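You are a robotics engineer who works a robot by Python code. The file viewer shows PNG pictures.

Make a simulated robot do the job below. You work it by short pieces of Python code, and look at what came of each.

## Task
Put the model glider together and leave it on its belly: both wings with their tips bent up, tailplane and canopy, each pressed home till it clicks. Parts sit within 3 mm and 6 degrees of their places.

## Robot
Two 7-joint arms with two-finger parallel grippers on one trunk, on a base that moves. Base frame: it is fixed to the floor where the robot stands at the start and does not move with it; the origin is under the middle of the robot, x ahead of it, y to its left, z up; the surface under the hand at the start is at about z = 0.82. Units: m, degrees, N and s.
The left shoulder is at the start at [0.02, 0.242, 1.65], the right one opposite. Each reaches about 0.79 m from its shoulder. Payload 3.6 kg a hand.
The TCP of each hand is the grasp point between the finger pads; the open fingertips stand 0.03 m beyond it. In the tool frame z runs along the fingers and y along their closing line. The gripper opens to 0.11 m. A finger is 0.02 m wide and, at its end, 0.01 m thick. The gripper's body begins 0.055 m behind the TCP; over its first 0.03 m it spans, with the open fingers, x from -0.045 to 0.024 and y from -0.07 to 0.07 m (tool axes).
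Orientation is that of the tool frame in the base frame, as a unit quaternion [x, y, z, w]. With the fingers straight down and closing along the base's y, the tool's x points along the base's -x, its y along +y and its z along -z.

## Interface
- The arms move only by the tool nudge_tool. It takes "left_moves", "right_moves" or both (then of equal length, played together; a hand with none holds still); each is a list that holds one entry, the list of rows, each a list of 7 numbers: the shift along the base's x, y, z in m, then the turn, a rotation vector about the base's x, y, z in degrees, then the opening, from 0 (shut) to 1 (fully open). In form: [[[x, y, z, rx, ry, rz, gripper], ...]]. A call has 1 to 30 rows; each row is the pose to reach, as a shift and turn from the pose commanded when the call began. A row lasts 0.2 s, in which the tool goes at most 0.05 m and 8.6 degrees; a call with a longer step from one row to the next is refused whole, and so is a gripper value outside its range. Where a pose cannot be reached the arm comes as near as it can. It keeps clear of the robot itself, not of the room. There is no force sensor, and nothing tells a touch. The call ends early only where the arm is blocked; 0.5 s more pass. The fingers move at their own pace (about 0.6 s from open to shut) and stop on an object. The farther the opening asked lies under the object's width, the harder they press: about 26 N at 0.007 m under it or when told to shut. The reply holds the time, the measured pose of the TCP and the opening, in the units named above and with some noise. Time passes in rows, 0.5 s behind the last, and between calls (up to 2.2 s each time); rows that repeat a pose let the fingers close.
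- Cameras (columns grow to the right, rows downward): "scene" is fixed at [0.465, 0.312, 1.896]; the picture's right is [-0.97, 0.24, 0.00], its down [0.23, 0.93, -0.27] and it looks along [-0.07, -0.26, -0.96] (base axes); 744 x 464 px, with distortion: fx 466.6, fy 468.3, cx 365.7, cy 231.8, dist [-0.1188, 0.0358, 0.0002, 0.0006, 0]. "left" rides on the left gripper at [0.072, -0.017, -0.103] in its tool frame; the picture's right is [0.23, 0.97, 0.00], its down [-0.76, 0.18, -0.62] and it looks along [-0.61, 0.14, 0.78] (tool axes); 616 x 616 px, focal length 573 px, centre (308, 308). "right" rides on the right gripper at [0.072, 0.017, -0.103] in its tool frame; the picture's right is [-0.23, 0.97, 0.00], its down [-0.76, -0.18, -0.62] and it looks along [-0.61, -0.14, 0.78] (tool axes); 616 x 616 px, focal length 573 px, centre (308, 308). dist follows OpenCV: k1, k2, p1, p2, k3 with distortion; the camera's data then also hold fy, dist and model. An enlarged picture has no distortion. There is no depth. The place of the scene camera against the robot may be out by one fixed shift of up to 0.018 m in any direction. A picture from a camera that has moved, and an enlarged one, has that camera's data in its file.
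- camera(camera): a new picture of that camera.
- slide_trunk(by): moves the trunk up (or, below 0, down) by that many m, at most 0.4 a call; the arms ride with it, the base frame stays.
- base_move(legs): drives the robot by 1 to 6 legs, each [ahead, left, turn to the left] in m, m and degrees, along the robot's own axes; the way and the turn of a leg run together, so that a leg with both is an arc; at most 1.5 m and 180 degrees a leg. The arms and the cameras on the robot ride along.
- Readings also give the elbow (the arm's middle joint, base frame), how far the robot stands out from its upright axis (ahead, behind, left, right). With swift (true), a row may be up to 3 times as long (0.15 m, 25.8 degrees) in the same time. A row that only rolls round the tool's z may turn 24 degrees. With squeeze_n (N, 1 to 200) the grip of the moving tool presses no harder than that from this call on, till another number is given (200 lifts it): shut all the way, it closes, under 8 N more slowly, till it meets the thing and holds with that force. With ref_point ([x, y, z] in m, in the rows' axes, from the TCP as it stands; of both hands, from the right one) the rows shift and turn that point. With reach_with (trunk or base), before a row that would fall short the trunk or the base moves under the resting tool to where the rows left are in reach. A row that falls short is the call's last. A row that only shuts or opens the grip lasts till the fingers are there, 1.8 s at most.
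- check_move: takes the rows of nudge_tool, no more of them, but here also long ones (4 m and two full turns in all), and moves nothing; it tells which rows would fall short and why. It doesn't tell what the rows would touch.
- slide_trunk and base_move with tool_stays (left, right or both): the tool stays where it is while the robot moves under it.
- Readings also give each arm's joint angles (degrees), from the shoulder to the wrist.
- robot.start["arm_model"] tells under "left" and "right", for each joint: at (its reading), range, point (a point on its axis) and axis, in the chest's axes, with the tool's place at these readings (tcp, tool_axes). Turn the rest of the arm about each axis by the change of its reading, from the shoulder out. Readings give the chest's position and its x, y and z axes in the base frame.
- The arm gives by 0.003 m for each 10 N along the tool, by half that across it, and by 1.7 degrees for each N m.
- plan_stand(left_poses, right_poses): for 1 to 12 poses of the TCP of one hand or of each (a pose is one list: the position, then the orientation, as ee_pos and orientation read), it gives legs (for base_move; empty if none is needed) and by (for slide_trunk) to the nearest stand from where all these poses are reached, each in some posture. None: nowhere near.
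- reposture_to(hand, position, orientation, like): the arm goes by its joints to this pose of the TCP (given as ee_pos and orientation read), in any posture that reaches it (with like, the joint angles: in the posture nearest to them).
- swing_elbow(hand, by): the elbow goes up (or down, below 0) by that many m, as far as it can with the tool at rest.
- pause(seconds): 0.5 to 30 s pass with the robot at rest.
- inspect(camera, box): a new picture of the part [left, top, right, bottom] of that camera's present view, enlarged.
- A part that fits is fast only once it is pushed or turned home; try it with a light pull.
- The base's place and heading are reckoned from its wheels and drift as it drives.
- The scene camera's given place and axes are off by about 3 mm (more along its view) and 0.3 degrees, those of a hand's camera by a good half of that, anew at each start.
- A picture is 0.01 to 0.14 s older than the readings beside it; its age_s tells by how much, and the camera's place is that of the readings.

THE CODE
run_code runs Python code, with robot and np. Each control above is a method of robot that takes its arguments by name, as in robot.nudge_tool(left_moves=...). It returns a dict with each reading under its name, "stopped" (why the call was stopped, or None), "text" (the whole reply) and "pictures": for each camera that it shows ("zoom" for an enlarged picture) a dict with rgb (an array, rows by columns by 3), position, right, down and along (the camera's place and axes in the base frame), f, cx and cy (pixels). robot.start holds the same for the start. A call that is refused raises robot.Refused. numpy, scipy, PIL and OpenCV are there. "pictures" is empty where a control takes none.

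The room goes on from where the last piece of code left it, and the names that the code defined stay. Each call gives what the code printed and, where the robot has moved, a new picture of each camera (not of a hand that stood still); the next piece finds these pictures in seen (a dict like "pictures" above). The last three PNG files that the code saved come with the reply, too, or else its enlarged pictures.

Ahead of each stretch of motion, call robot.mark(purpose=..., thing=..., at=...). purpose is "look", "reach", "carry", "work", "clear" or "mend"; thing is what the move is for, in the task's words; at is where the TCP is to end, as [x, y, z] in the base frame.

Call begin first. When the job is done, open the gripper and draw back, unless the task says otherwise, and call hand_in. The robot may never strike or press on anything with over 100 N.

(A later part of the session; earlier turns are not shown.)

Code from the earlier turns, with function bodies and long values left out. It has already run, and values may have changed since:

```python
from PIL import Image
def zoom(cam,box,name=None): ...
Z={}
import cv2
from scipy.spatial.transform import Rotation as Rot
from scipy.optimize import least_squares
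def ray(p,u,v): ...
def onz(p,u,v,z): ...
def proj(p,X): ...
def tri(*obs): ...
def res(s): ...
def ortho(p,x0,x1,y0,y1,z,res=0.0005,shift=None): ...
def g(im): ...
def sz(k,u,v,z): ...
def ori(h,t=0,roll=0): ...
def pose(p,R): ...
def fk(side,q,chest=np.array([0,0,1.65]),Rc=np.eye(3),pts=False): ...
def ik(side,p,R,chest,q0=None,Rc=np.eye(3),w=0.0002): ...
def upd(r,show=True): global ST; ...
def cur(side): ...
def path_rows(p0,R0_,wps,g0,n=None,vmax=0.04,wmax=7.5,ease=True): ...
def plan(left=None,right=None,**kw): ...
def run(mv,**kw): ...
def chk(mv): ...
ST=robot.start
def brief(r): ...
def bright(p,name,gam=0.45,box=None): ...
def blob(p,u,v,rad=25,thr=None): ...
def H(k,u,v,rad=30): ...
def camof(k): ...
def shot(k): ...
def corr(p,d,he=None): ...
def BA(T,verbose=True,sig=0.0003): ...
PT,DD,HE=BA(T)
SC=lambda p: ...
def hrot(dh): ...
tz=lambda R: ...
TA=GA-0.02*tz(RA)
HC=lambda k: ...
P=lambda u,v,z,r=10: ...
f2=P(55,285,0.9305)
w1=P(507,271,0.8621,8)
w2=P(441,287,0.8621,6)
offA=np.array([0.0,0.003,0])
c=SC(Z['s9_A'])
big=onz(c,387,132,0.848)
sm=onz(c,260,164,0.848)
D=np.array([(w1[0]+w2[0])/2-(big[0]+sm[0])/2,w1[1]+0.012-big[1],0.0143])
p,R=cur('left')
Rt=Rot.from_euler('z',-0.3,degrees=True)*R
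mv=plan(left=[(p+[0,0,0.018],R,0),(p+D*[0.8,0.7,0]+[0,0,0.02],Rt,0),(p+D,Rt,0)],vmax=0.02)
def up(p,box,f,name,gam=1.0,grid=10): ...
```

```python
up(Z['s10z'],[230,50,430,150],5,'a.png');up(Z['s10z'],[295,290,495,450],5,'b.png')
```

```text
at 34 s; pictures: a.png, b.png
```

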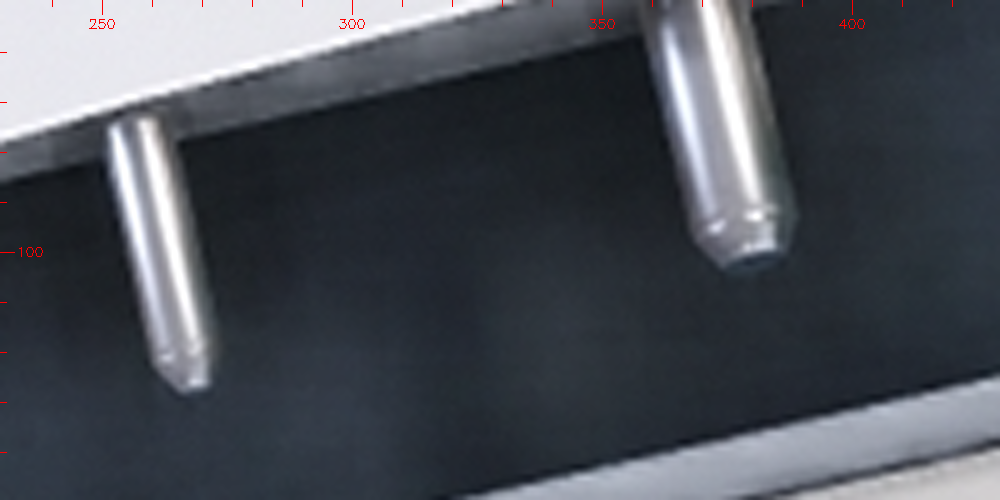

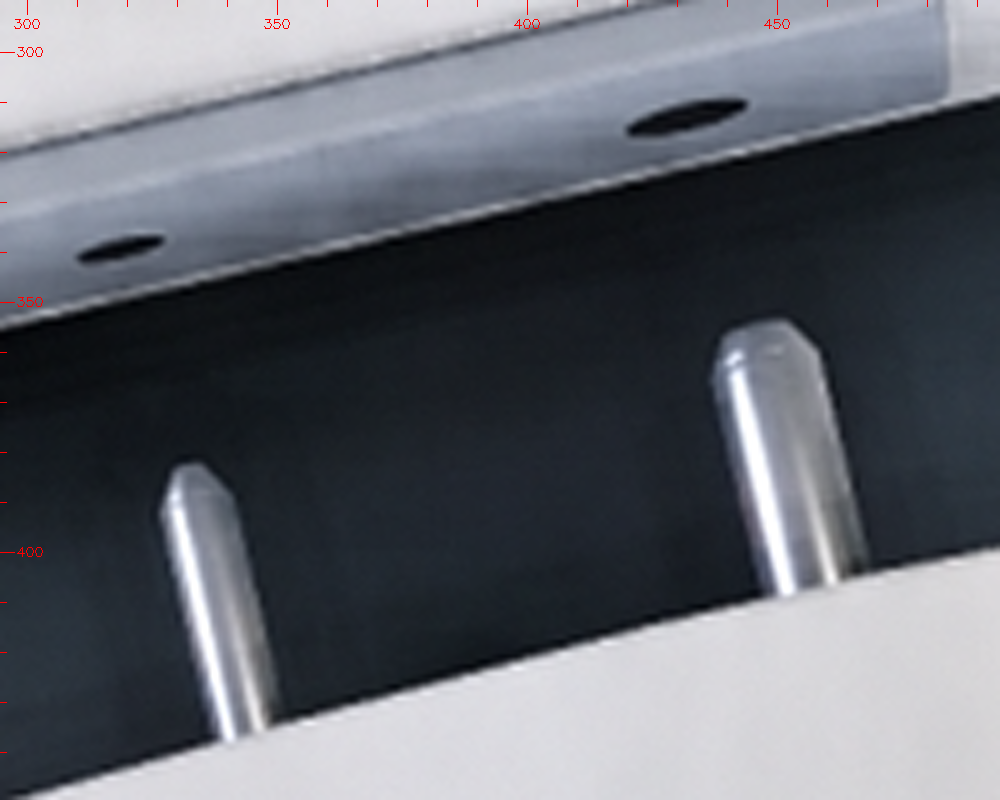

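```python
s=SC(Z['s10z'])
hb=onz(s,432,313,0.8621);hs=onz(s,318.7,339.5,0.8621);cb=onz(s,*blob(Z['s10z'],721,150,20),0.8693);cs=onz(s,*blob(Z['s10z'],595,179,16),0.8693)
ax=(hb-hs)/np.linalg.norm(hb-hs);ax=(cb-f2)*[1,1,0];ax/=np.linalg.norm(ax);nl=np.array([ax[1],-ax[0],0])
print(hb,hs,cb,cs,ax,nl,'half width',(hb-cs)@nl,(hs-cs)@nl)
hw=((hb-cs)@nl+(hs-cs)@nl)/2
hbR,hsR=hb-2*hw*nl,hs-2*hw*nl
def tie(c,obs):
    def f(x):
        q=corr(c,np.r_[x[:3],x[3:]]);o=[(proj(q,X)[0]-uv)/q['f']*np.linalg.norm(X-q['position'])/0.0001 for X,uv in obs]
        return np.r_[np.concatenate(o),x[:3]/0.002,x[3:]/0.003]
    s_=least_squares(f,np.zeros(6),x_scale=0.001);print('tie',s_.x[:3]*1000,np.degrees(s_.x[3:]),s_.fun[:2*len(obs)]*0.1);return corr(c,s_.x)
cl=tie(HC('l10z'),[(hb,(83,273)),(hs,(520,344))]);cr=tie(HC('r10z'),[(hbR,(544,287)),(hsR,(97,362))])
for nm,c,uv,suv,h in [('A big',cl,(79,220),(448.2,363),hb),('A small',cl,(540,298),(334.2,390.5),hs),('B big',cr,(528,201),(378.3,94.5),hbR),('B small',cr,(51,285),(266.3,121),hsR)]:
    X,e=tri((c,)+uv,(s,)+suv);d=X-h;print(nm,X,e*1000,'pin-hole mm: x',-d@ax*1000,'y',d@nl*1000,'z',d[2]*1000)
print('A root dir',onz(s,457,406,0.8621)-onz(s,448.2,363,0.8621),'B',onz(s,142,103,0.859),onz(s,437,34,0.861))
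```

```text
[0.4365 0.0925 0.8621] [0.4684 0.0923 0.8621] [0.3485 0.0683 0.8693] [0.3845 0.0681 0.8693] [-1.     0.008 -0.   ] [0.008 1.    0.   ] half width 0.02483786960849092 0.024872730837037588
tie [-1.1898  0.7221  2.3622] [-0.0639 -0.0201 -0.0414] [-0.0262 -0.0197  0.0234  0.024 ]
tie [ 1.5833 -2.482  -0.6218] [-0.0408 -0.0023 -0.057 ] [ 0.0369 -0.0011 -0.0427 -0.0019]
A big [0.4357 0.1074 0.8634] [0.2203 0.2203] pin-hole mm: x -0.9338020787181188 y 14.92112146664587 z 1.2714690765506242
A small [0.4676 0.1074 0.8636] [0.0452 0.0452] pin-hole mm: x -1.0151946923059627 y 15.166022384104107 z 1.4642066101999696
B big [0.4365 0.0279 0.8607] [0.112 0.112] pin-hole mm: x 0.48382385284763446 y -14.916106775625716 z -1.4340393707044097
B small [0.4687 0.0279 0.8608] [0.0526 0.0526] pin-hole mm: x 0.7394271760300809 y -14.673935553079874 z -1.3458714831511287
A root dir [0.0005 0.0122 0.    ] B [0.5014 0.014  0.859 ] [0.4166 0.0147 0.861 ]
at 34 s; pictures: none, as the robot has not moved
```

```python
def rel(d,n=3,rv=(0,0,0),g=0):
    return [[float(v) for v in np.r_[np.array(d)*(i+1)/n,np.array(rv)*(i+1)/n,g]] for i in range(n)]
robot.mark(purpose='carry',thing='both wings',at=(cur('left')[0]+[0.001,-0.011,-0.0014]).tolist())
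r=run({'left_moves':[rel([0.0009,-0.011,-0.0014],2)],'right_moves':[rel([-0.0005,0.011,0.0014],2)]})
Z['l11z']=zoom('left',[195,310,300,415],'a.png');Z['r11z']=zoom('right',[325,310,430,415],'b.png');Z['s11z']=zoom('scene',[305,222,385,278]);up(Z['s11z'],[200,80,520,400],3,'c.png')
```

```text
t 35.1 stopped None ["left joints allow a turn about the tool's z of: [130.0, -220.0]", "right joints allow a turn about the tool's z of: [210.0, -120.0]"]
left [0.4606 0.2    0.8775] h,t,roll [-90.5  27.7   0.4] gap 0.0738 q [32.9, 18.6, -43.2, 70.9, 82.5, -84.3, -40.5] elb [0.2057, 0.421, 1.0975]
right [ 0.4585 -0.0617  0.879 ] h,t,roll [89.4 27.9  0.2] gap 0.0746 q [32.1, 25.9, -42.4, 72.3, 88.9, -84.1, -44.7] elb [0.1988, -0.2602, 1.1108]
chest [0.0155, 0.0985, 1.348] base [0.0031, 0.0995, -0.0] out [0.519, 0.284, 0.4, 0.438]
at 35 s; pictures: scene, right, left, a.png, b.png, c.png
```

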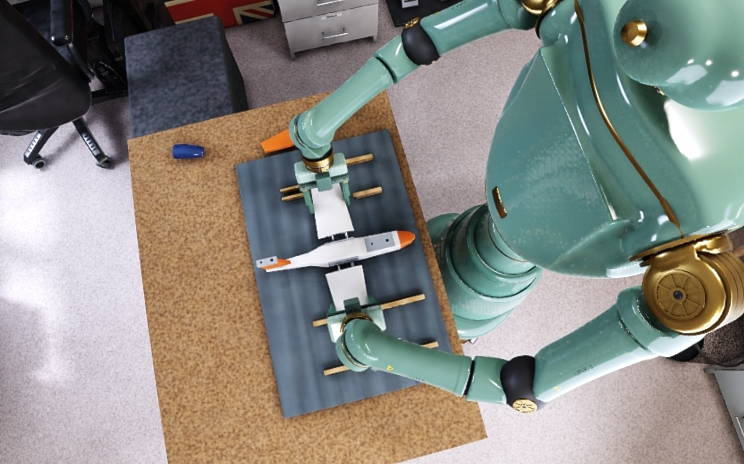

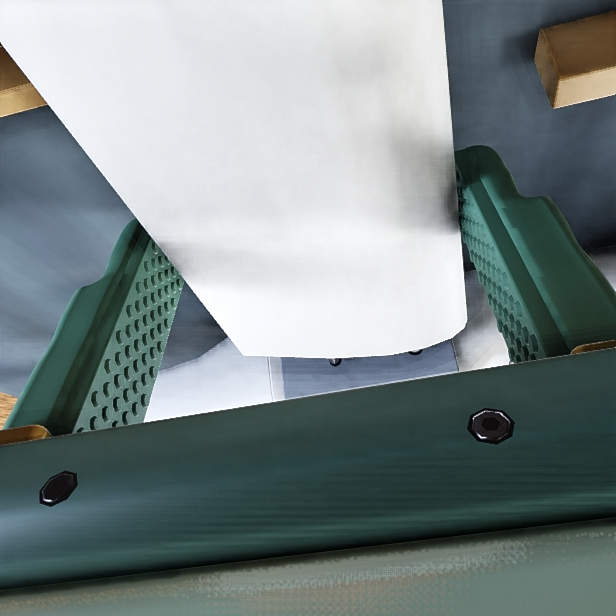

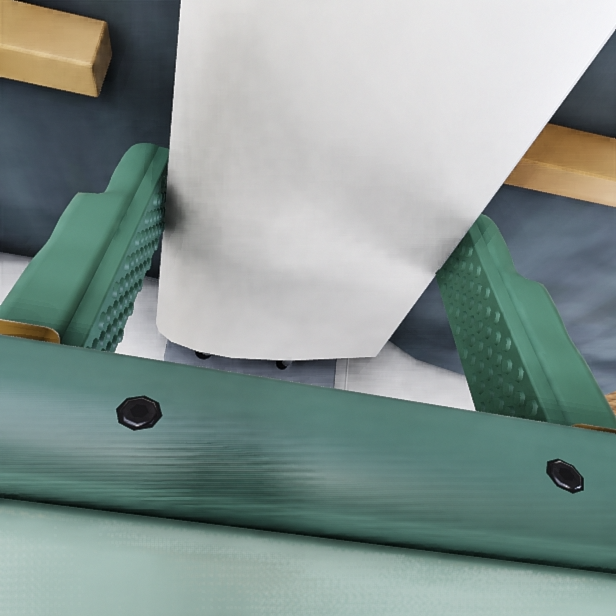

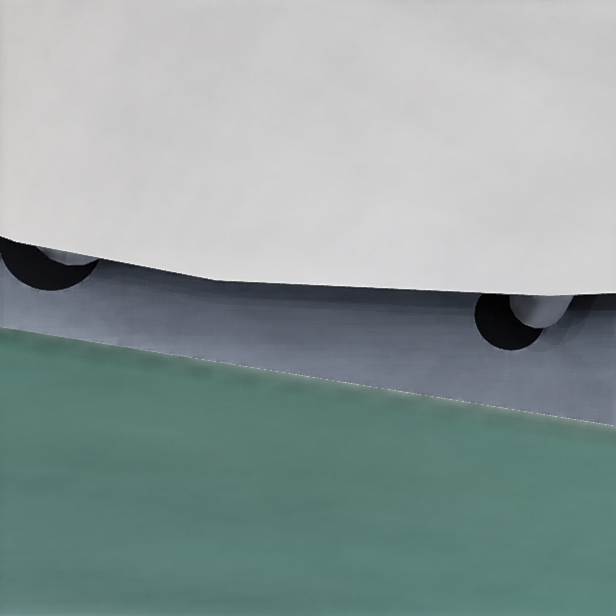

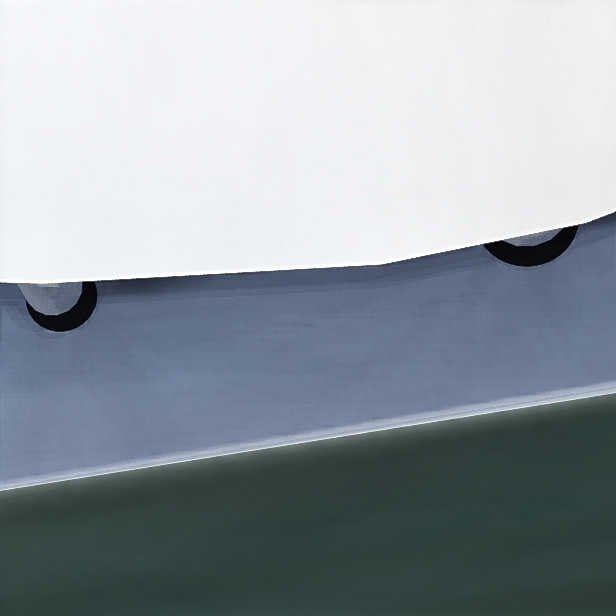

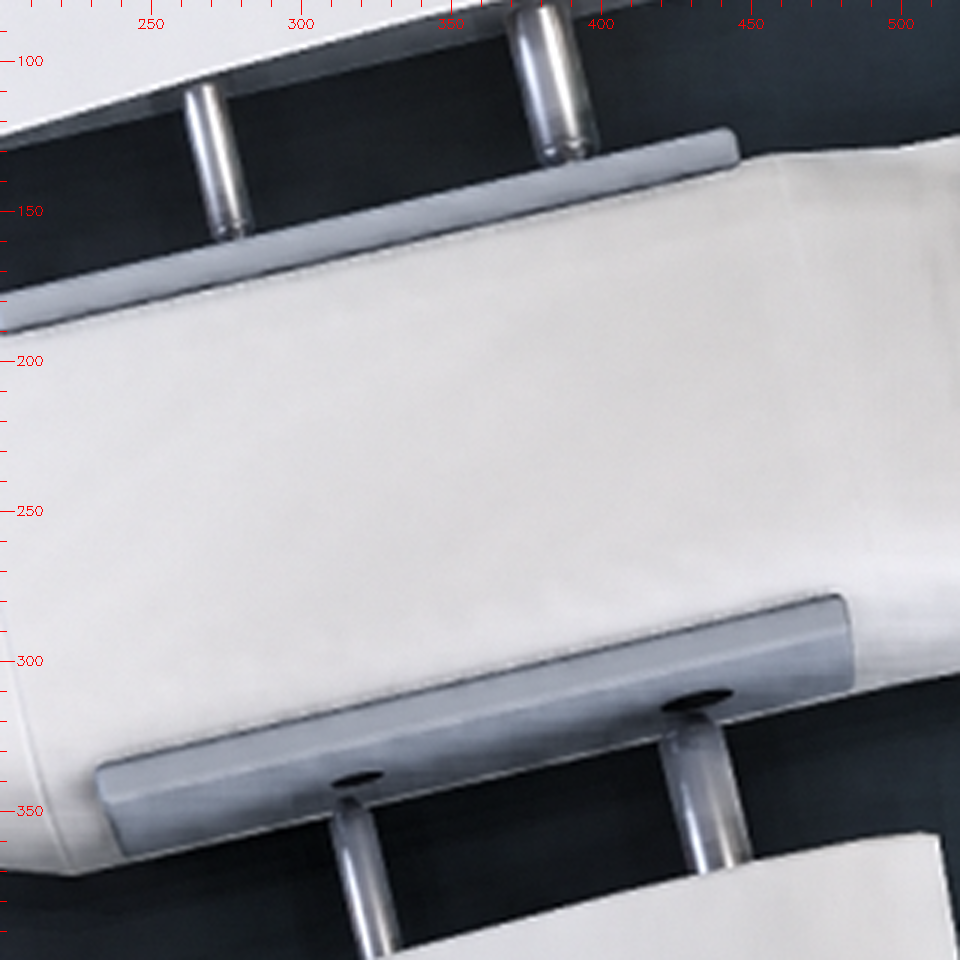

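```python
s=SC(Z['s11z'])
cl=tie(HC('l11z'),[(hb,(49,243)),(hs,(509,316))]);cr=tie(HC('r11z'),[(hbR,(528,219)),(hsR,(61,297))])
for nm,c,uv,suv,h in [('A big',cl,(79,220),(430.3,325),hb),('A small',cl,(540,298),(316.5,353),hs),('B big',cr,(528,201),(389,128.5),hbR),('B small',cr,(51,285),(276.5,155),hsR)]:
    X,e=tri((c,)+uv,(s,)+suv);d=X-h;print(nm,X,e*1000,'pin-hole mm: x',-d@ax*1000,'y',d@nl*1000,'z',d[2]*1000)
```

```text
tie [ 0.019  -0.1382  1.2637] [-0.0378 -0.0648 -0.0204] [ 0.0013 -0.0383 -0.0016  0.0418]
tie [ 2.1456 -1.0773 -0.4861] [-0.0241 -0.0833 -0.042 ] [ 0.0037 -0.0422 -0.0097  0.0416]
A big [0.438  0.0955 0.8612] [0.2799 0.2799] pin-hole mm: x 1.470543118623209 y 2.981483697996204 z -0.8855289998410676
A small [0.4699 0.0957 0.8616] [0.0673 0.0673] pin-hole mm: x 1.4748936576224951 y 3.4462058979661503 z -0.5013118749885859
B big [0.436  0.0386 0.8623] [0.0037 0.0037] pin-hole mm: x -0.10006734314692338 y -4.1761857324498735 z 0.21275609731197243
B small [0.4681 0.0386 0.8624] [0.0146 0.0146] pin-hole mm: x 0.08417753381172546 y -3.9845883731710154 z 0.3409583437845587
at 35 s; pictures: none, as the robot has not moved
```

```python
L=[[-0.0012,0,0.0005,0,0,0,0],[-0.0012,-0.002,0.0005,0,0,0,0],[-0.0012,-0.005,0.0005,0,0,0,0],[-0.0013,-0.008,0.0005,0,0,0,0]]
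Rw=[[0,0.001,-0.0001,0,0,0,0],[0,0.003,-0.0002,0,0,0,0],[0,0.006,-0.0002,0,0,0,0],[0.0001,0.009,-0.0002,0,0,0,0]]
robot.mark(purpose='work',thing='both wings',at=(cur('left')[0]+[-0.0013,-0.017,0.0005]).tolist())
r=run({'left_moves':[L],'right_moves':[Rw]})
Z['l12z']=zoom('left',[130,260,430,410],'a.png');Z['r12z']=zoom('right',[190,260,490,410],'b.png');Z['s12z']=zoom('scene',[305,222,385,278]);up(Z['s12z'],[120,40,600,440],2,'c.png')
```

```text
t 36.3 stopped None ["left joints allow a turn about the tool's z of: [130.0, -220.0]", "right joints allow a turn about the tool's z of: [210.0, -120.0]"]
left [0.4589 0.1929 0.8793] h,t,roll [-90.3  27.6   0.3] gap 0.0738 q [33.0, 17.8, -43.8, 71.1, 81.8, -84.2, -39.4] elb [0.208, 0.4176, 1.0959]
right [ 0.4591 -0.052   0.8776] h,t,roll [89.4 27.9  0.2] gap 0.0746 q [32.3, 25.0, -42.9, 72.1, 88.1, -83.8, -44.0] elb [0.1987, -0.2546, 1.1064]
chest [0.0155, 0.0988, 1.348] base [0.0031, 0.0995, -0.0] out [0.517, 0.284, 0.396, 0.433]
at 36 s; pictures: scene, right, left, a.png, b.png, c.png
```

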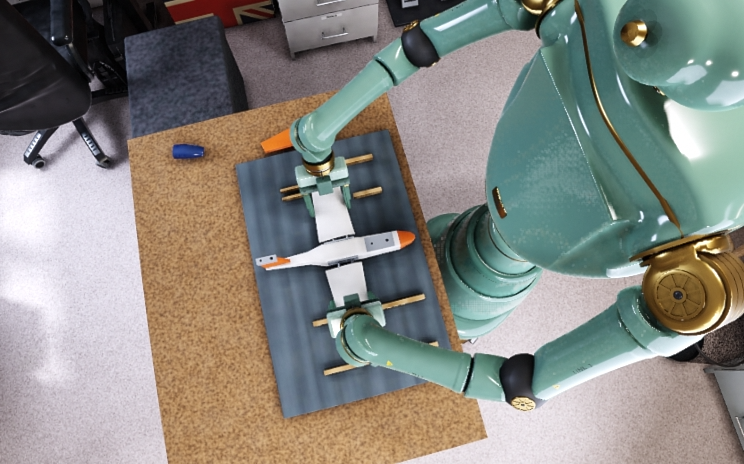

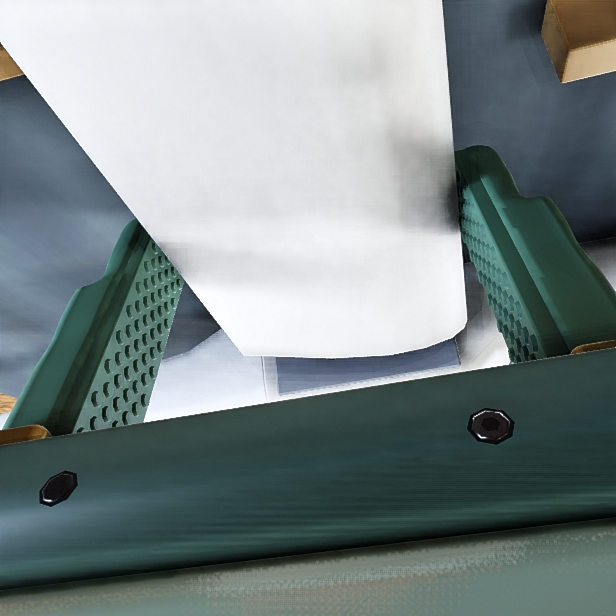

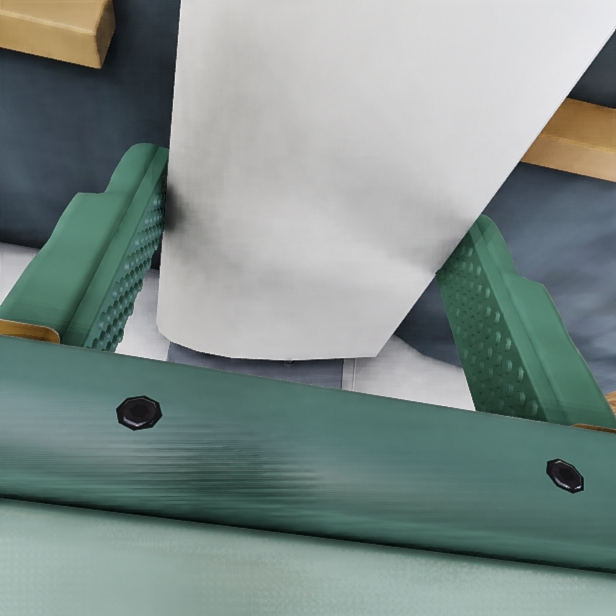

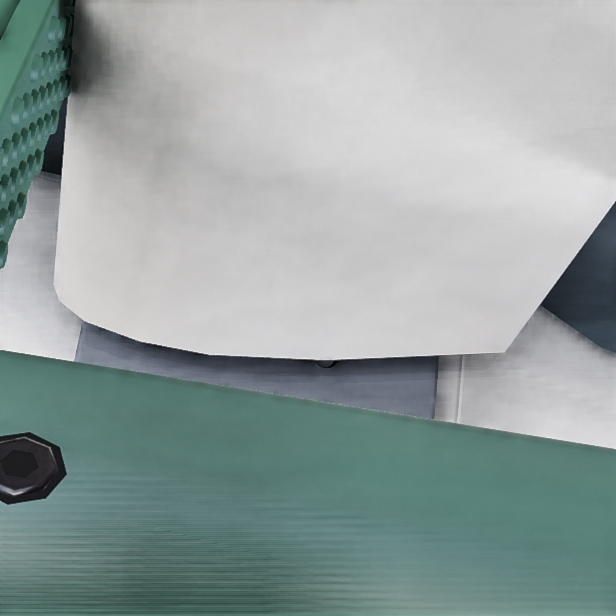

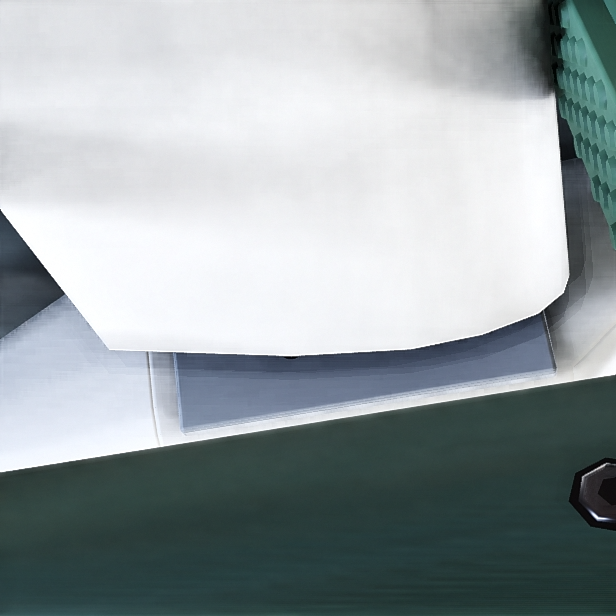

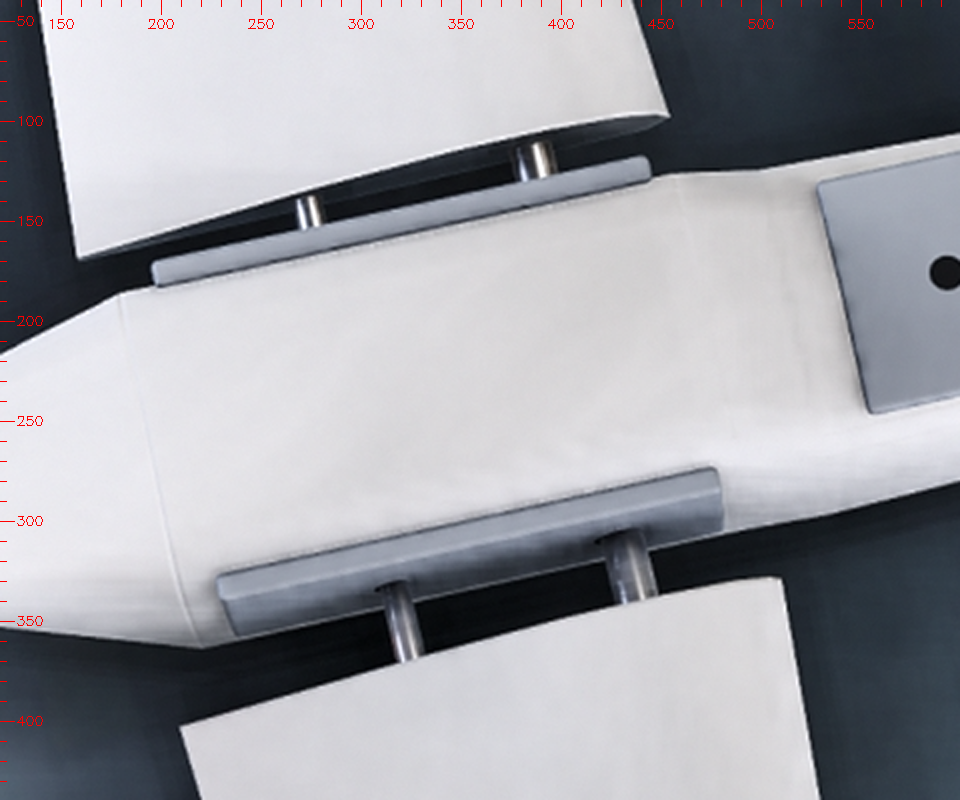

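```python
robot.mark(purpose='work',thing='both wings',at=(cur('left')[0]+[0,-0.01,0]).tolist())
r=run({'left_moves':[rel([0,-0.013,0],5)],'right_moves':[rel([0,0.012,0],5)]})
Z['l13z']=zoom('left',[130,260,430,410],'a.png');Z['r13z']=zoom('right',[190,260,490,410],'b.png');Z['s13z']=zoom('scene',[305,222,385,278]);up(Z['s13z'],[120,40,600,440],2,'c.png')
```

```text
t 37.7 stopped None ["left joints allow a turn about the tool's z of: [130.0, -220.0]", "right joints allow a turn about the tool's z of: [210.0, -130.0]"]
left [0.4589 0.1837 0.8777] h,t,roll [-90.4  27.4   0.4] gap 0.0738 q [33.3, 16.7, -44.3, 70.6, 80.9, -84.1, -38.6] elb [0.211, 0.4099, 1.0972]
right [ 0.4593 -0.0428  0.8769] h,t,roll [89.6 27.6  0.4] gap 0.0746 q [32.7, 24.0, -43.6, 72.1, 87.2, -84.0, -42.8] elb [0.1962, -0.2515, 1.1058]
chest [0.0155, 0.0987, 1.348] base [0.0031, 0.0995, -0.0] out [0.518, 0.284, 0.39, 0.428]
at 38 s; pictures: scene, right, left, a.png, b.png, c.png
```

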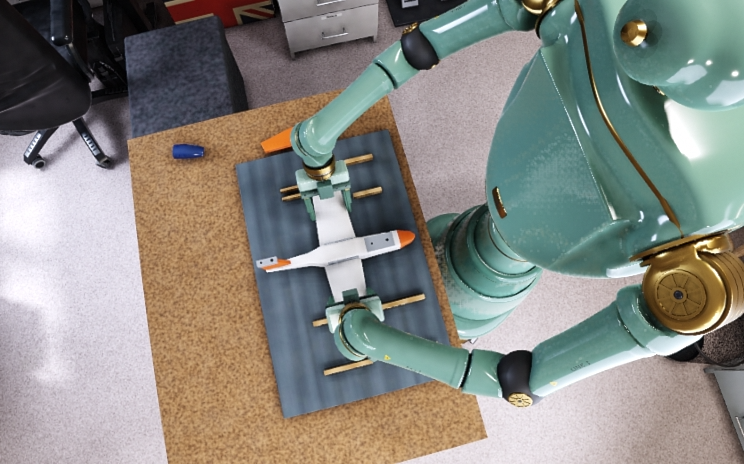

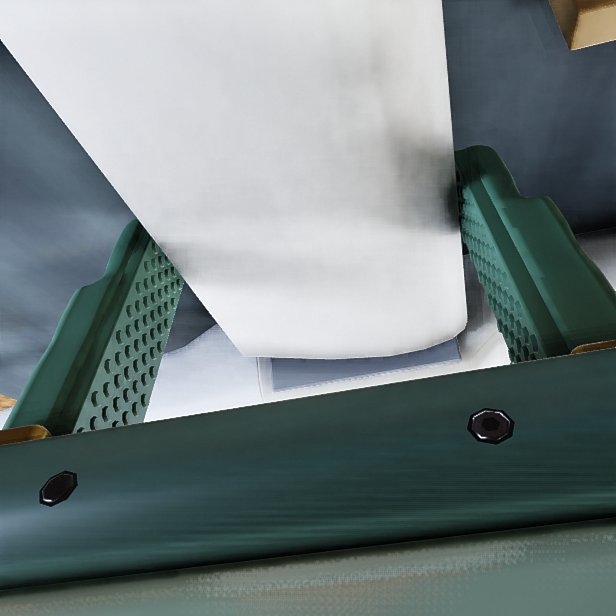

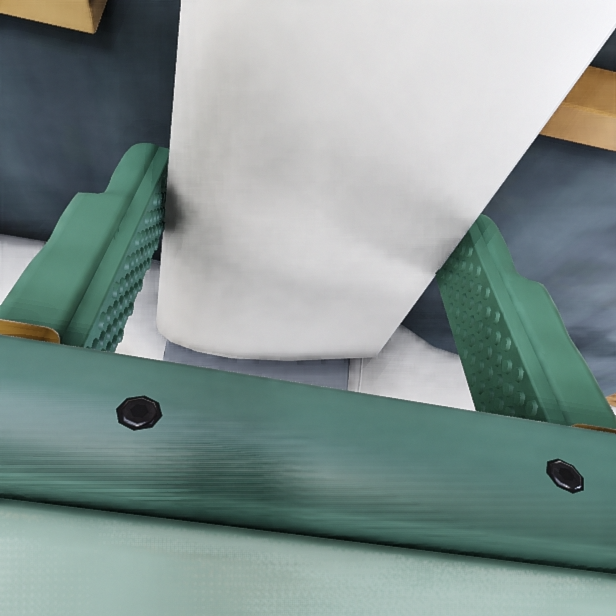

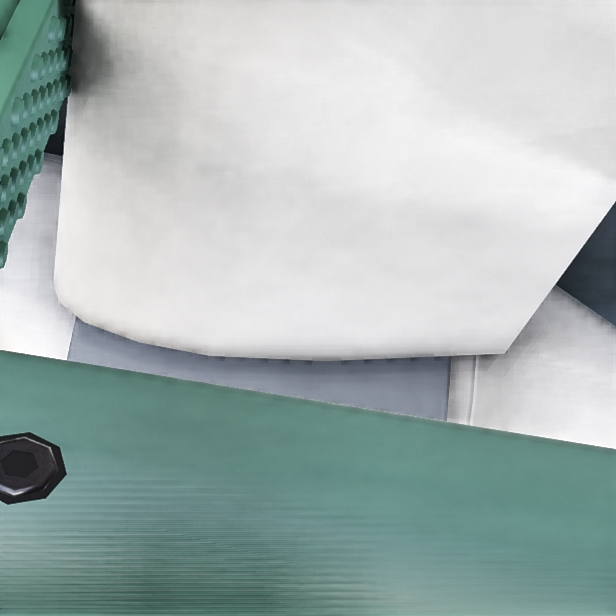

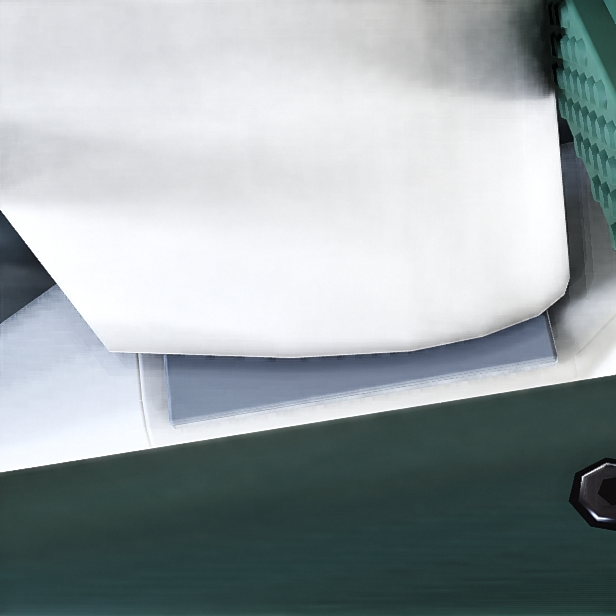

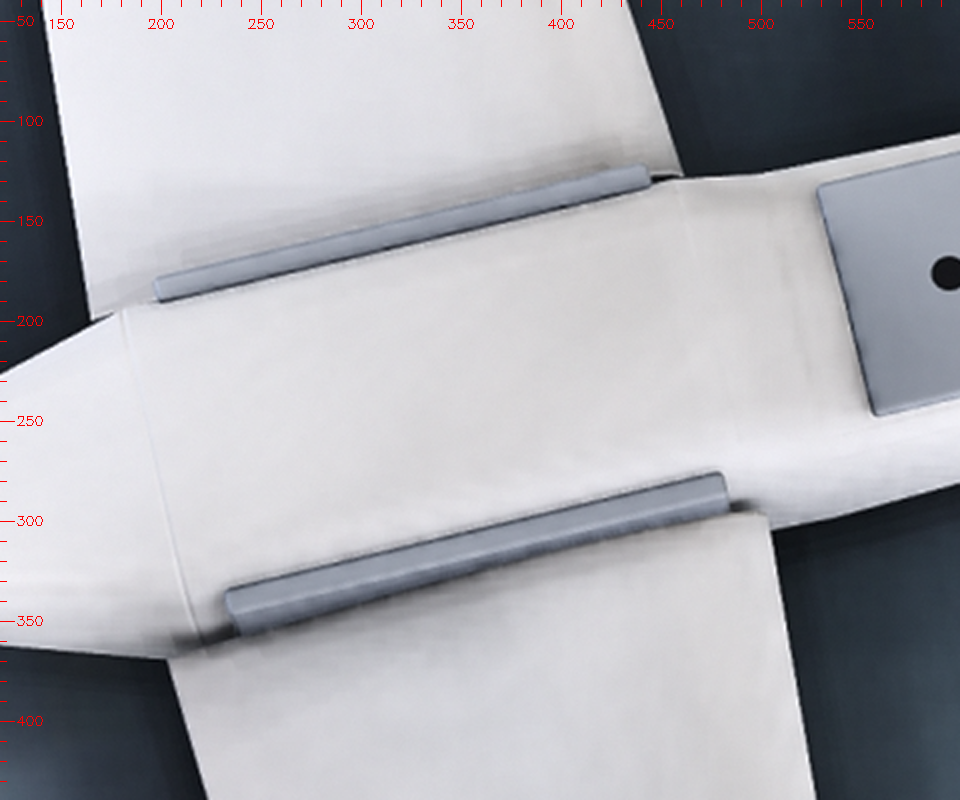

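```python
def corner_up(k,pts,name):
    ims=[]
    for (u,v) in pts:
        u,v=int(u),int(v);im=cv2.resize(Z[k]['rgb'][v-20:v+20,u-20:u+20],None,fx=8,fy=8,interpolation=cv2.INTER_CUBIC);im=np.ascontiguousarray(im)
        cv2.drawMarker(im,(164,164),(255,0,0),cv2.MARKER_CROSS,14,1);ims.append(im)
    Image.fromarray(np.hstack(ims)).save(name)
s=SC(Z['s13z'])
pts=[(165,199),(203,369),(461,127),(503,298)]
X=[onz(s,*p_,z) for p_,z in zip(pts,[0.8587,0.8587,0.8608,0.8608])];print(X,np.linalg.norm(X[0]-X[1]),np.linalg.norm(X[2]-X[3]))
corner_up('s13z',pts,'a.png')
robot.mark(purpose='work',thing='both wings',at=(cur('left')[0]+[0,0.001,0]).tolist())
r=run({'left_moves':[rel([0,0.0048,0],3)],'right_moves':[rel([0,-0.0048,0],3)]})
Z['s14z']=zoom('scene',[305,222,385,278]);up(Z['s14z'],[120,40,600,440],2,'c.png');corner_up('s14z',pts,'b.png')
```

```text
[array([0.501 , 0.0425, 0.8587]), array([0.5012, 0.092 , 0.8587]), array([0.4164, 0.0426, 0.8608]), array([0.4165, 0.0928, 0.8608])] 0.04950114551049415 0.05019926051164352
t 38.6 stopped None ["left joints allow a turn about the tool's z of: [130.0, -220.0]", "right joints allow a turn about the tool's z of: [210.0, -120.0]"]
left [0.459  0.1838 0.8779] h,t,roll [-90.5  27.9   0.2] gap 0.0738 q [33.2, 16.8, -44.1, 70.6, 81.4, -83.9, -39.3] elb [0.2064, 0.4121, 1.0987]
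right [ 0.4591 -0.0431  0.8774] h,t,roll [89.4 28.   0.3] gap 0.0746 q [32.6, 24.1, -43.4, 72.2, 87.5, -83.8, -43.0] elb [0.2027, -0.2519, 1.1054]
chest [0.0156, 0.0986, 1.348] base [0.0031, 0.0995, -0.0] out [0.518, 0.284, 0.39, 0.429]
at 39 s; pictures: scene, a.png, c.png, b.png
```

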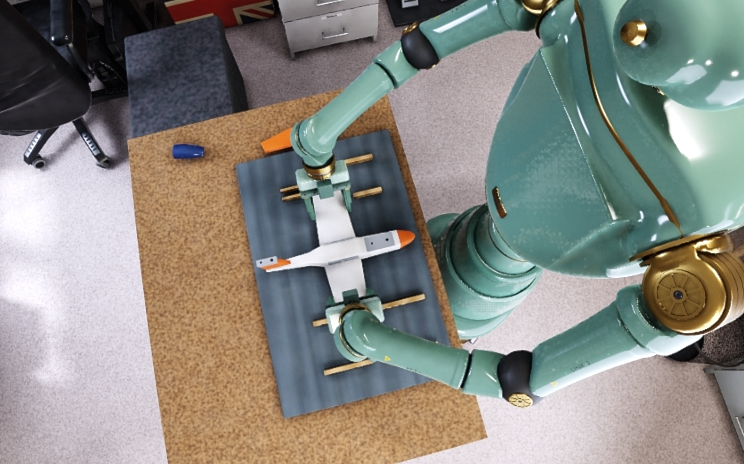

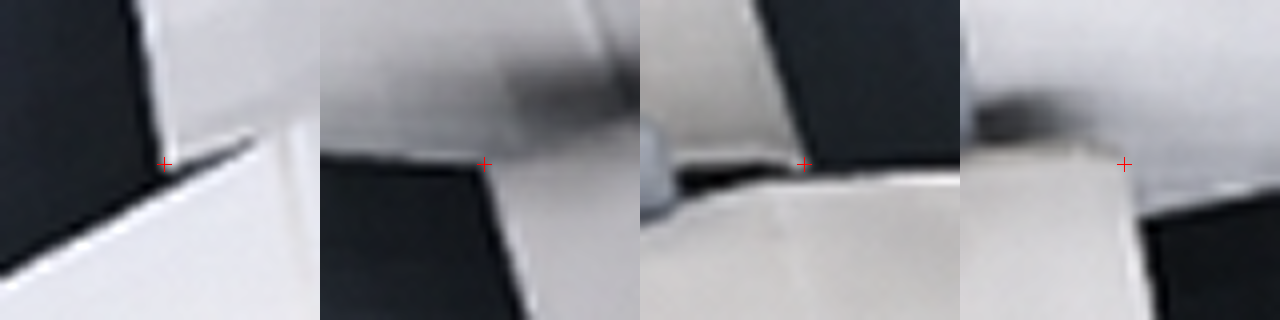

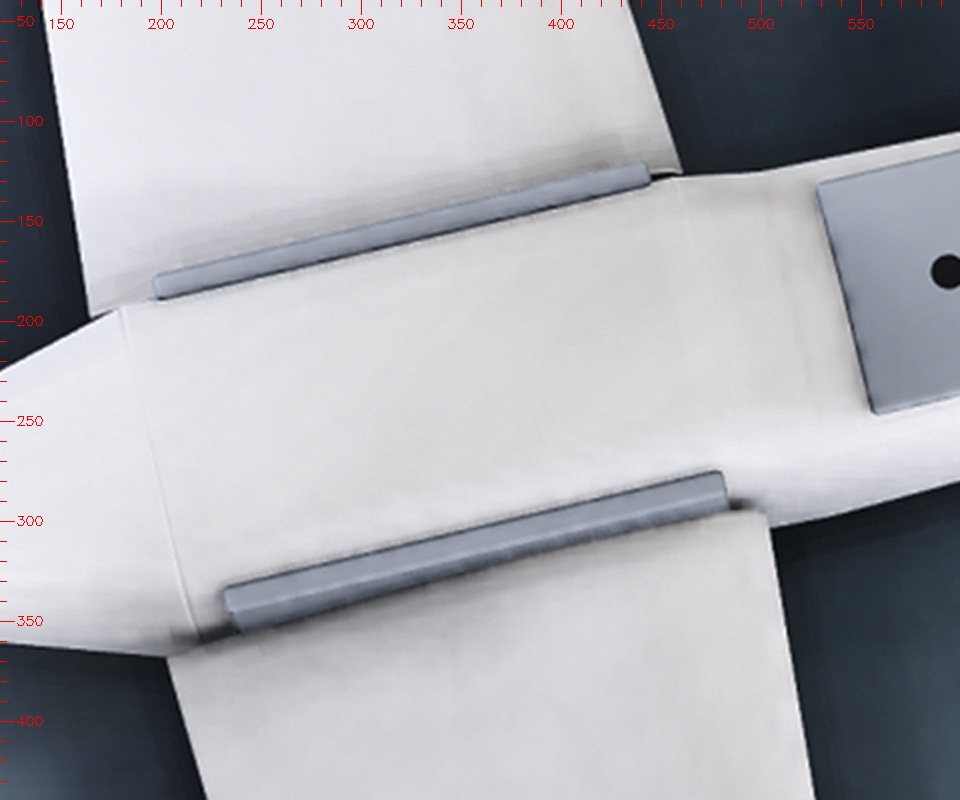

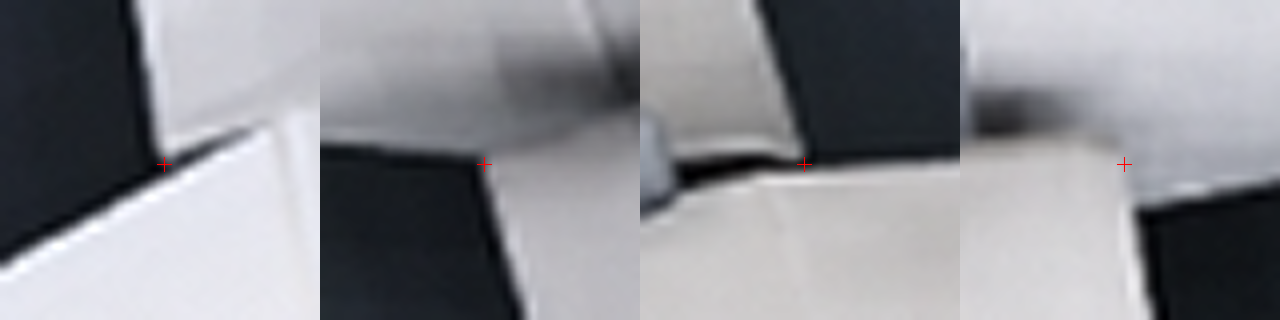

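```python
Z['s14_rob']=zoom('scene',[400,140,640,380],'a.png')
s=SC(Z['s14_rob'])
im=np.ascontiguousarray(Z['s14_rob']['rgb'].copy())
for z,col in [(0.2,(255,0,0)),(0.5,(255,255,0)),(0.8,(0,0,255)),(1.0,(255,0,255))]:
    th=np.linspace(0,2*np.pi,80)
    for rad in [0.1]:
        uv=proj(s,np.c_[0.003+rad*np.cos(th),0.1+rad*np.sin(th),np.full(80,z)]);cv2.polylines(im,[uv.astype(np.int32)],True,col,1)
    uv=proj(s,np.array([[0.24,-0.2,z],[0.24,0.4,z]]));cv2.line(im,tuple(uv[0].astype(int)),tuple(uv[1].astype(int)),col,1)
Image.fromarray(im).resize((im.shape[1]*2,im.shape[0]*2)).save('a.png')
Lp=[pose([0.39,0.068,0.895],ori(-45,10)),pose([0.42,0.22,0.98],ori(-40,40))]
for t in [20,30,40]:
    Rp=[pose([0.52,-0.258,0.855],ori(14,15)),pose([0.617,0.06,0.97],ori(90,15)),pose([0.775,-0.28,0.85],ori(-13,t)),pose([0.366,0.068,0.9],ori(0,t))]
    print(t,robot.plan_stand(left_poses=Lp,right_poses=Rp)['text'].replace('\n',' '))
print(robot.plan_stand(left_poses=Lp,right_poses=Rp[:2])['text'].replace('\n',' '))
```

```text
20 legs: [[0.0, -0.15, 0.0], [0.0, 0.0, 30.0]] by: -0.3
30 legs: [[0.0, -0.15, 0.0], [0.0, 0.0, 30.0]] by: -0.3
40 legs: [[0.0, -0.225, 0.0], [0.0, 0.0, 30.0]] by: -0.3
legs: [[0.0, 0.0, 15.0]] by: -0.2
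at 39 s; pictures: scene, a.png
```

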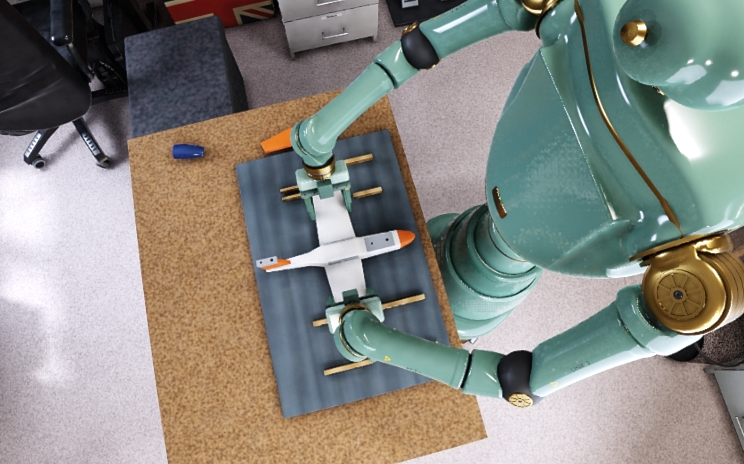

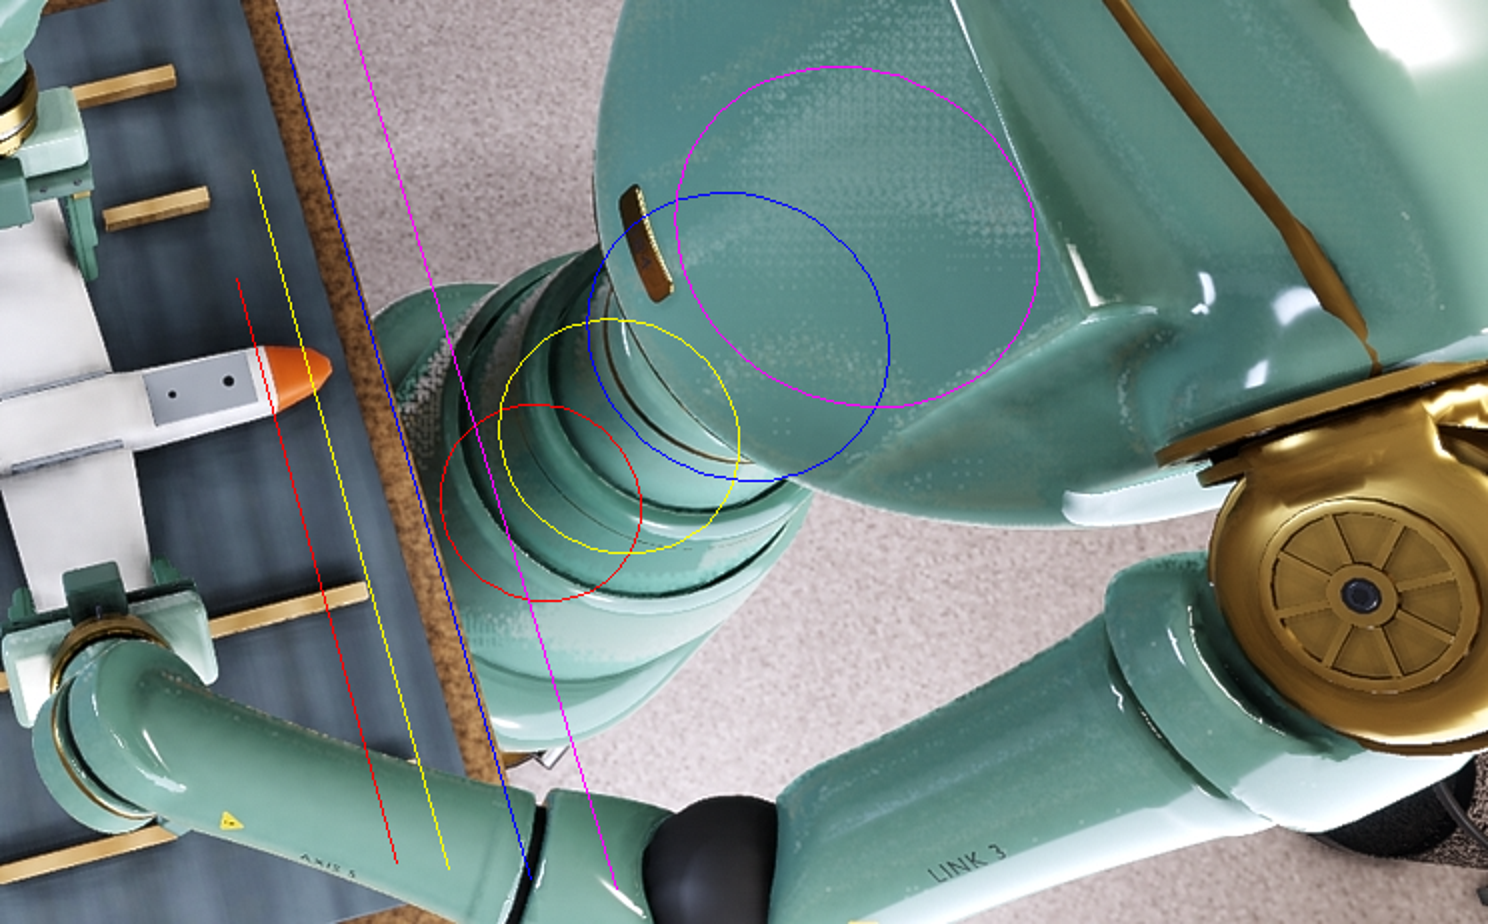

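```python
for x in [0.6,0.63,0.66,0.69,0.72]:
    print(x,robot.plan_stand(left_poses=[pose([x,0.34,0.9],ori(0,0))],right_poses=[pose([x,-0.14,0.9],ori(0,0))])['text'].replace('\n',' '))
np.set_printoptions(precision=3)
tests=[('left',[0.39,0.068,0.895],(-45,10)),('left',[0.42,0.22,0.98],(-40,40)),('right',[0.52,-0.258,0.855],(14,15)),('right',[0.617,0.06,0.99],(90,15)),('right',[0.775,-0.28,0.85],(-13,25)),('right',[0.366,0.068,0.9],(0,25))]
for b,hd_,z in [((0.003,0.1),20,1.27),((0.003,0.0),25,1.22),((0.05,0.05),15,1.27)]:
    Rc=Rot.from_euler('z',hd_,degrees=True).as_matrix();ch=np.r_[b,z]+Rc@[0.016,0,0];print(b,hd_,z)
    for s_,p,o in tests:
        q,e,er,P=ik(s_,np.array(p),ori(*o),ch,q0=ST[s_+'_joint angles'],Rc=Rc)
        print(' ',s_,p,o,q.round(0),round(e,4),round(er,1),'elbow',P[3])
np.set_printoptions(precision=4)
```

```text
0.6 legs: [] by: -0.3
0.63 legs: [] by: -0.4
0.66 legs: [] by: -0.4
0.69 legs: [] by: -0.4
0.72 legs: [] by: -0.4
(0.003, 0.1) 20 1.27
  left [0.39, 0.068, 0.895] (-45, 10) [  30.  -20.  -55.   73.   55. -118.   35.] 0.0 0.0 elbow [0.146 0.272 1.032]
  left [0.42, 0.22, 0.98] (-40, 40) [ 25.   6. -39. 108.  62. -99.  20.] 0.0 0.0 elbow [0.091 0.407 0.997]
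  right [0.52, -0.258, 0.855] (14, 15) [ -9.  43.  12.  95.  72. -93.  28.] 0.0 0.0 elbow [ 0.188 -0.323  1.046]
  right [0.617, 0.06, 0.99] (90, 15) [  57.   33.  -47.   71.  102. -109.   -9.] 0.0 0.0 elbow [ 0.397 -0.173  1.137]
  right [0.775, -0.28, 0.85] (-13, 25) [ 58.  35. -45.  11.  69. -45.  18.] 0.0321 5.1 elbow [ 0.397 -0.186  1.144]
  right [0.366, 0.068, 0.9] (0, 25) [ -17.  -20.  -14.  128.    2. -108.   51.] 0.0 0.0 elbow [ 0.027 -0.028  0.984]
(0.003, 0.0) 25 1.22
  left [0.39, 0.068, 0.895] (-45, 10) [  46.   -5.  -65.   87.   82. -122.   44.] 0.0 0.0 elbow [0.163 0.285 1.013]
  left [0.42, 0.22, 0.98] (-40, 40) [ 40.  20. -41. 106.  82. -96.  18.] 0.0 0.0 elbow [0.085 0.401 1.003]
  right [0.52, -0.258, 0.855] (14, 15) [  -9.   40.   13.  111.   74. -111.   51.] 0.0 0.0 elbow [ 0.216 -0.392  0.982]
  right [0.617, 0.06, 0.99] (90, 15) [  65.   28.  -51.   69.  104. -113.    3.] 0.0 0.0 elbow [ 0.432 -0.204  1.115]
  right [0.775, -0.28, 0.85] (-13, 25) [ 56.  38. -40.  28.  62. -65.  41.] 0.0 0.0 elbow [ 0.417 -0.271  1.095]
  right [0.366, 0.068, 0.9] (0, 25) [  -4.  -20.  -26.  122.    8. -131.   78.] 0.0 0.0 elbow [ 0.092 -0.094  0.93 ]
(0.05, 0.05) 15 1.27
  left [0.39, 0.068, 0.895] (-45, 10) [  10.  -17.  -40.   97.   46. -134.   30.] 0.0 0.0 elbow [0.119 0.206 0.985]
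  left [0.42, 0.22, 0.98] (-40, 40) [ 16.  22. -32. 123.  68. -99.  23.] 0.0 0.0 elbow [0.098 0.419 0.994]
  right [0.52, -0.258, 0.855] (14, 15) [  -6.   37.    4.  105.   67. -100.   38.] 0.0 0.0 elbow [ 0.197 -0.357  1.02 ]
  right [0.617, 0.06, 0.99] (90, 15) [  58.   23.  -52.   74.   99. -110.   -1.] 0.0 0.0 elbow [ 0.425 -0.202  1.129]
  right [0.775, -0.28, 0.85] (-13, 25) [ 60.  26. -51.  11.  68. -50.  26.] 0.0049 0.9 elbow [ 0.429 -0.219  1.142]
  right [0.366, 0.068, 0.9] (0, 25) [ -19.  -19.  -30.  122.   -4. -109.   62.] 0.0 0.0 elbow [ 0.051 -0.079  0.988]
at 39 s; pictures: scene
```

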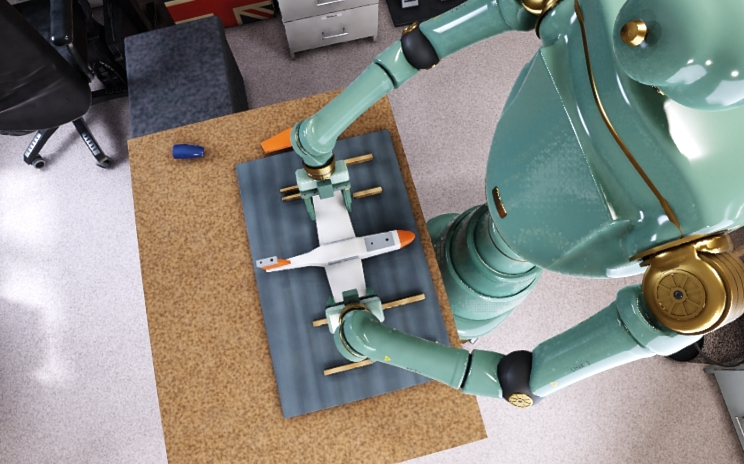

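```python
for x,z in [(0.8,0.9),(0.86,0.9),(0.92,0.9),(0.66,1.3),(0.70,1.3),(0.75,1.3)]:
    try: print(x,z,robot.plan_stand(left_poses=[pose([x,0.34,z],ori(0,0))],right_poses=[pose([x,-0.14,z],ori(0,0))])['text'].replace('\n',' '))
    except Exception as e: print(x,z,e)
```

```text
0.8 0.9 legs: [[1.2, 0.0, 0.0]] by: -0.1
0.86 0.9 legs: [[1.2, 0.0, 0.0]] by: 0.0
0.92 0.9 legs: [[1.2, 0.0, 0.0]] by: 0.0
0.66 1.3 legs: [[1.2, 0.0, 0.0]] by: 0.2
0.7 1.3 legs: [[1.2, 0.0, 0.0]] by: 0.2
0.75 1.3 legs: [[1.2, 0.0, 0.0]] by: 0.1
at 39 s; pictures: scene
```

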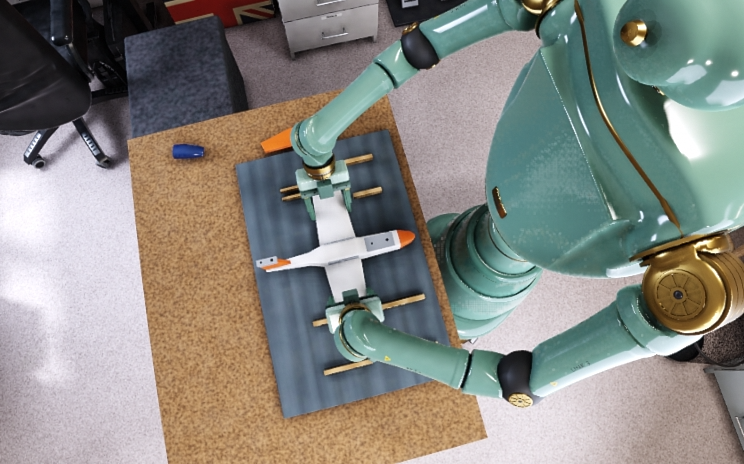

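```python
CC=lambda k:corr(Z[k],DD[shot(k)],HE[camof(k)])
s=SC(Z['s_fin']);B_=[onz(s,u_,v_,0.9305) for u_,v_ in [(325,155),(357,176),(440,88),(408,64)]]
u0=PT['fin big']-PT['fin small'];u0/=np.linalg.norm(u0);n0=np.array([-u0[1],u0[0],0])
print([((b-PT['fin big'])@u0,(b-PT['fin big'])@n0) for b in B_])
up(Z['l2_tpin'],[270,260,350,340],8,'a.png',gam=0.4)
c=CC('l2_tpin');fw=PT['T LE mid']-PT['T TE mid'];print(np.linalg.norm(fw));fw/=np.linalg.norm(fw);lt=np.array([-fw[1],fw[0],0])
for z in [0.815,0.816,0.817,0.818]:
    X=onz(c,309,287,z)-PT['T LE mid'];print(z,X@fw,X@lt)
# table height from cork texture, right camera (two shots) against scene
for box in [(0.40,0.44,-0.29,-0.24),(0.5,0.56,-0.335,-0.305)]:
  out=[]
  for z in np.arange(0.812,0.822,0.001):
    a=g(ortho(CC('r_tab'),*box,z,0.00025));b=g(ortho(SC(Z['s_tab']),*box,z,0.00025));out.append(np.corrcoef(a.ravel(),b.ravel())[0,1].round(2))
  print(out)
Z['s14_tail']=zoom('scene',[250,112,330,162],'b.png')
```

```text
[(np.float64(0.009765218787952777), np.float64(-0.006311606334150359)), (np.float64(0.009054549369215353), np.float64(0.006503749245400537)), (np.float64(-0.03281628616253079), np.float64(0.007732139166438656)), (np.float64(-0.03303628222350754), np.float64(-0.005867207990295599))]
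0.04924640047720277
0.815 -0.02244511289781231 0.002171745655672517
0.816 -0.020657077766841375 0.0018824736851029153
0.817 -0.01886904263587055 0.001593201714533341
0.818 -0.017081007504899725 0.0013039297439637666
[np.float64(-0.26), np.float64(-0.25), np.float64(-0.19), np.float64(-0.08), np.float64(0.09), np.float64(0.3), np.float64(0.54), np.float64(0.76), np.float64(0.92), np.float64(0.98)]
[np.float64(-0.14), np.float64(-0.13), np.float64(-0.11), np.float64(-0.05), np.float64(0.06), np.float64(0.24), np.float64(0.48), np.float64(0.73), np.float64(0.93), np.float64(0.99)]
at 39 s; pictures: a.png, b.png
```

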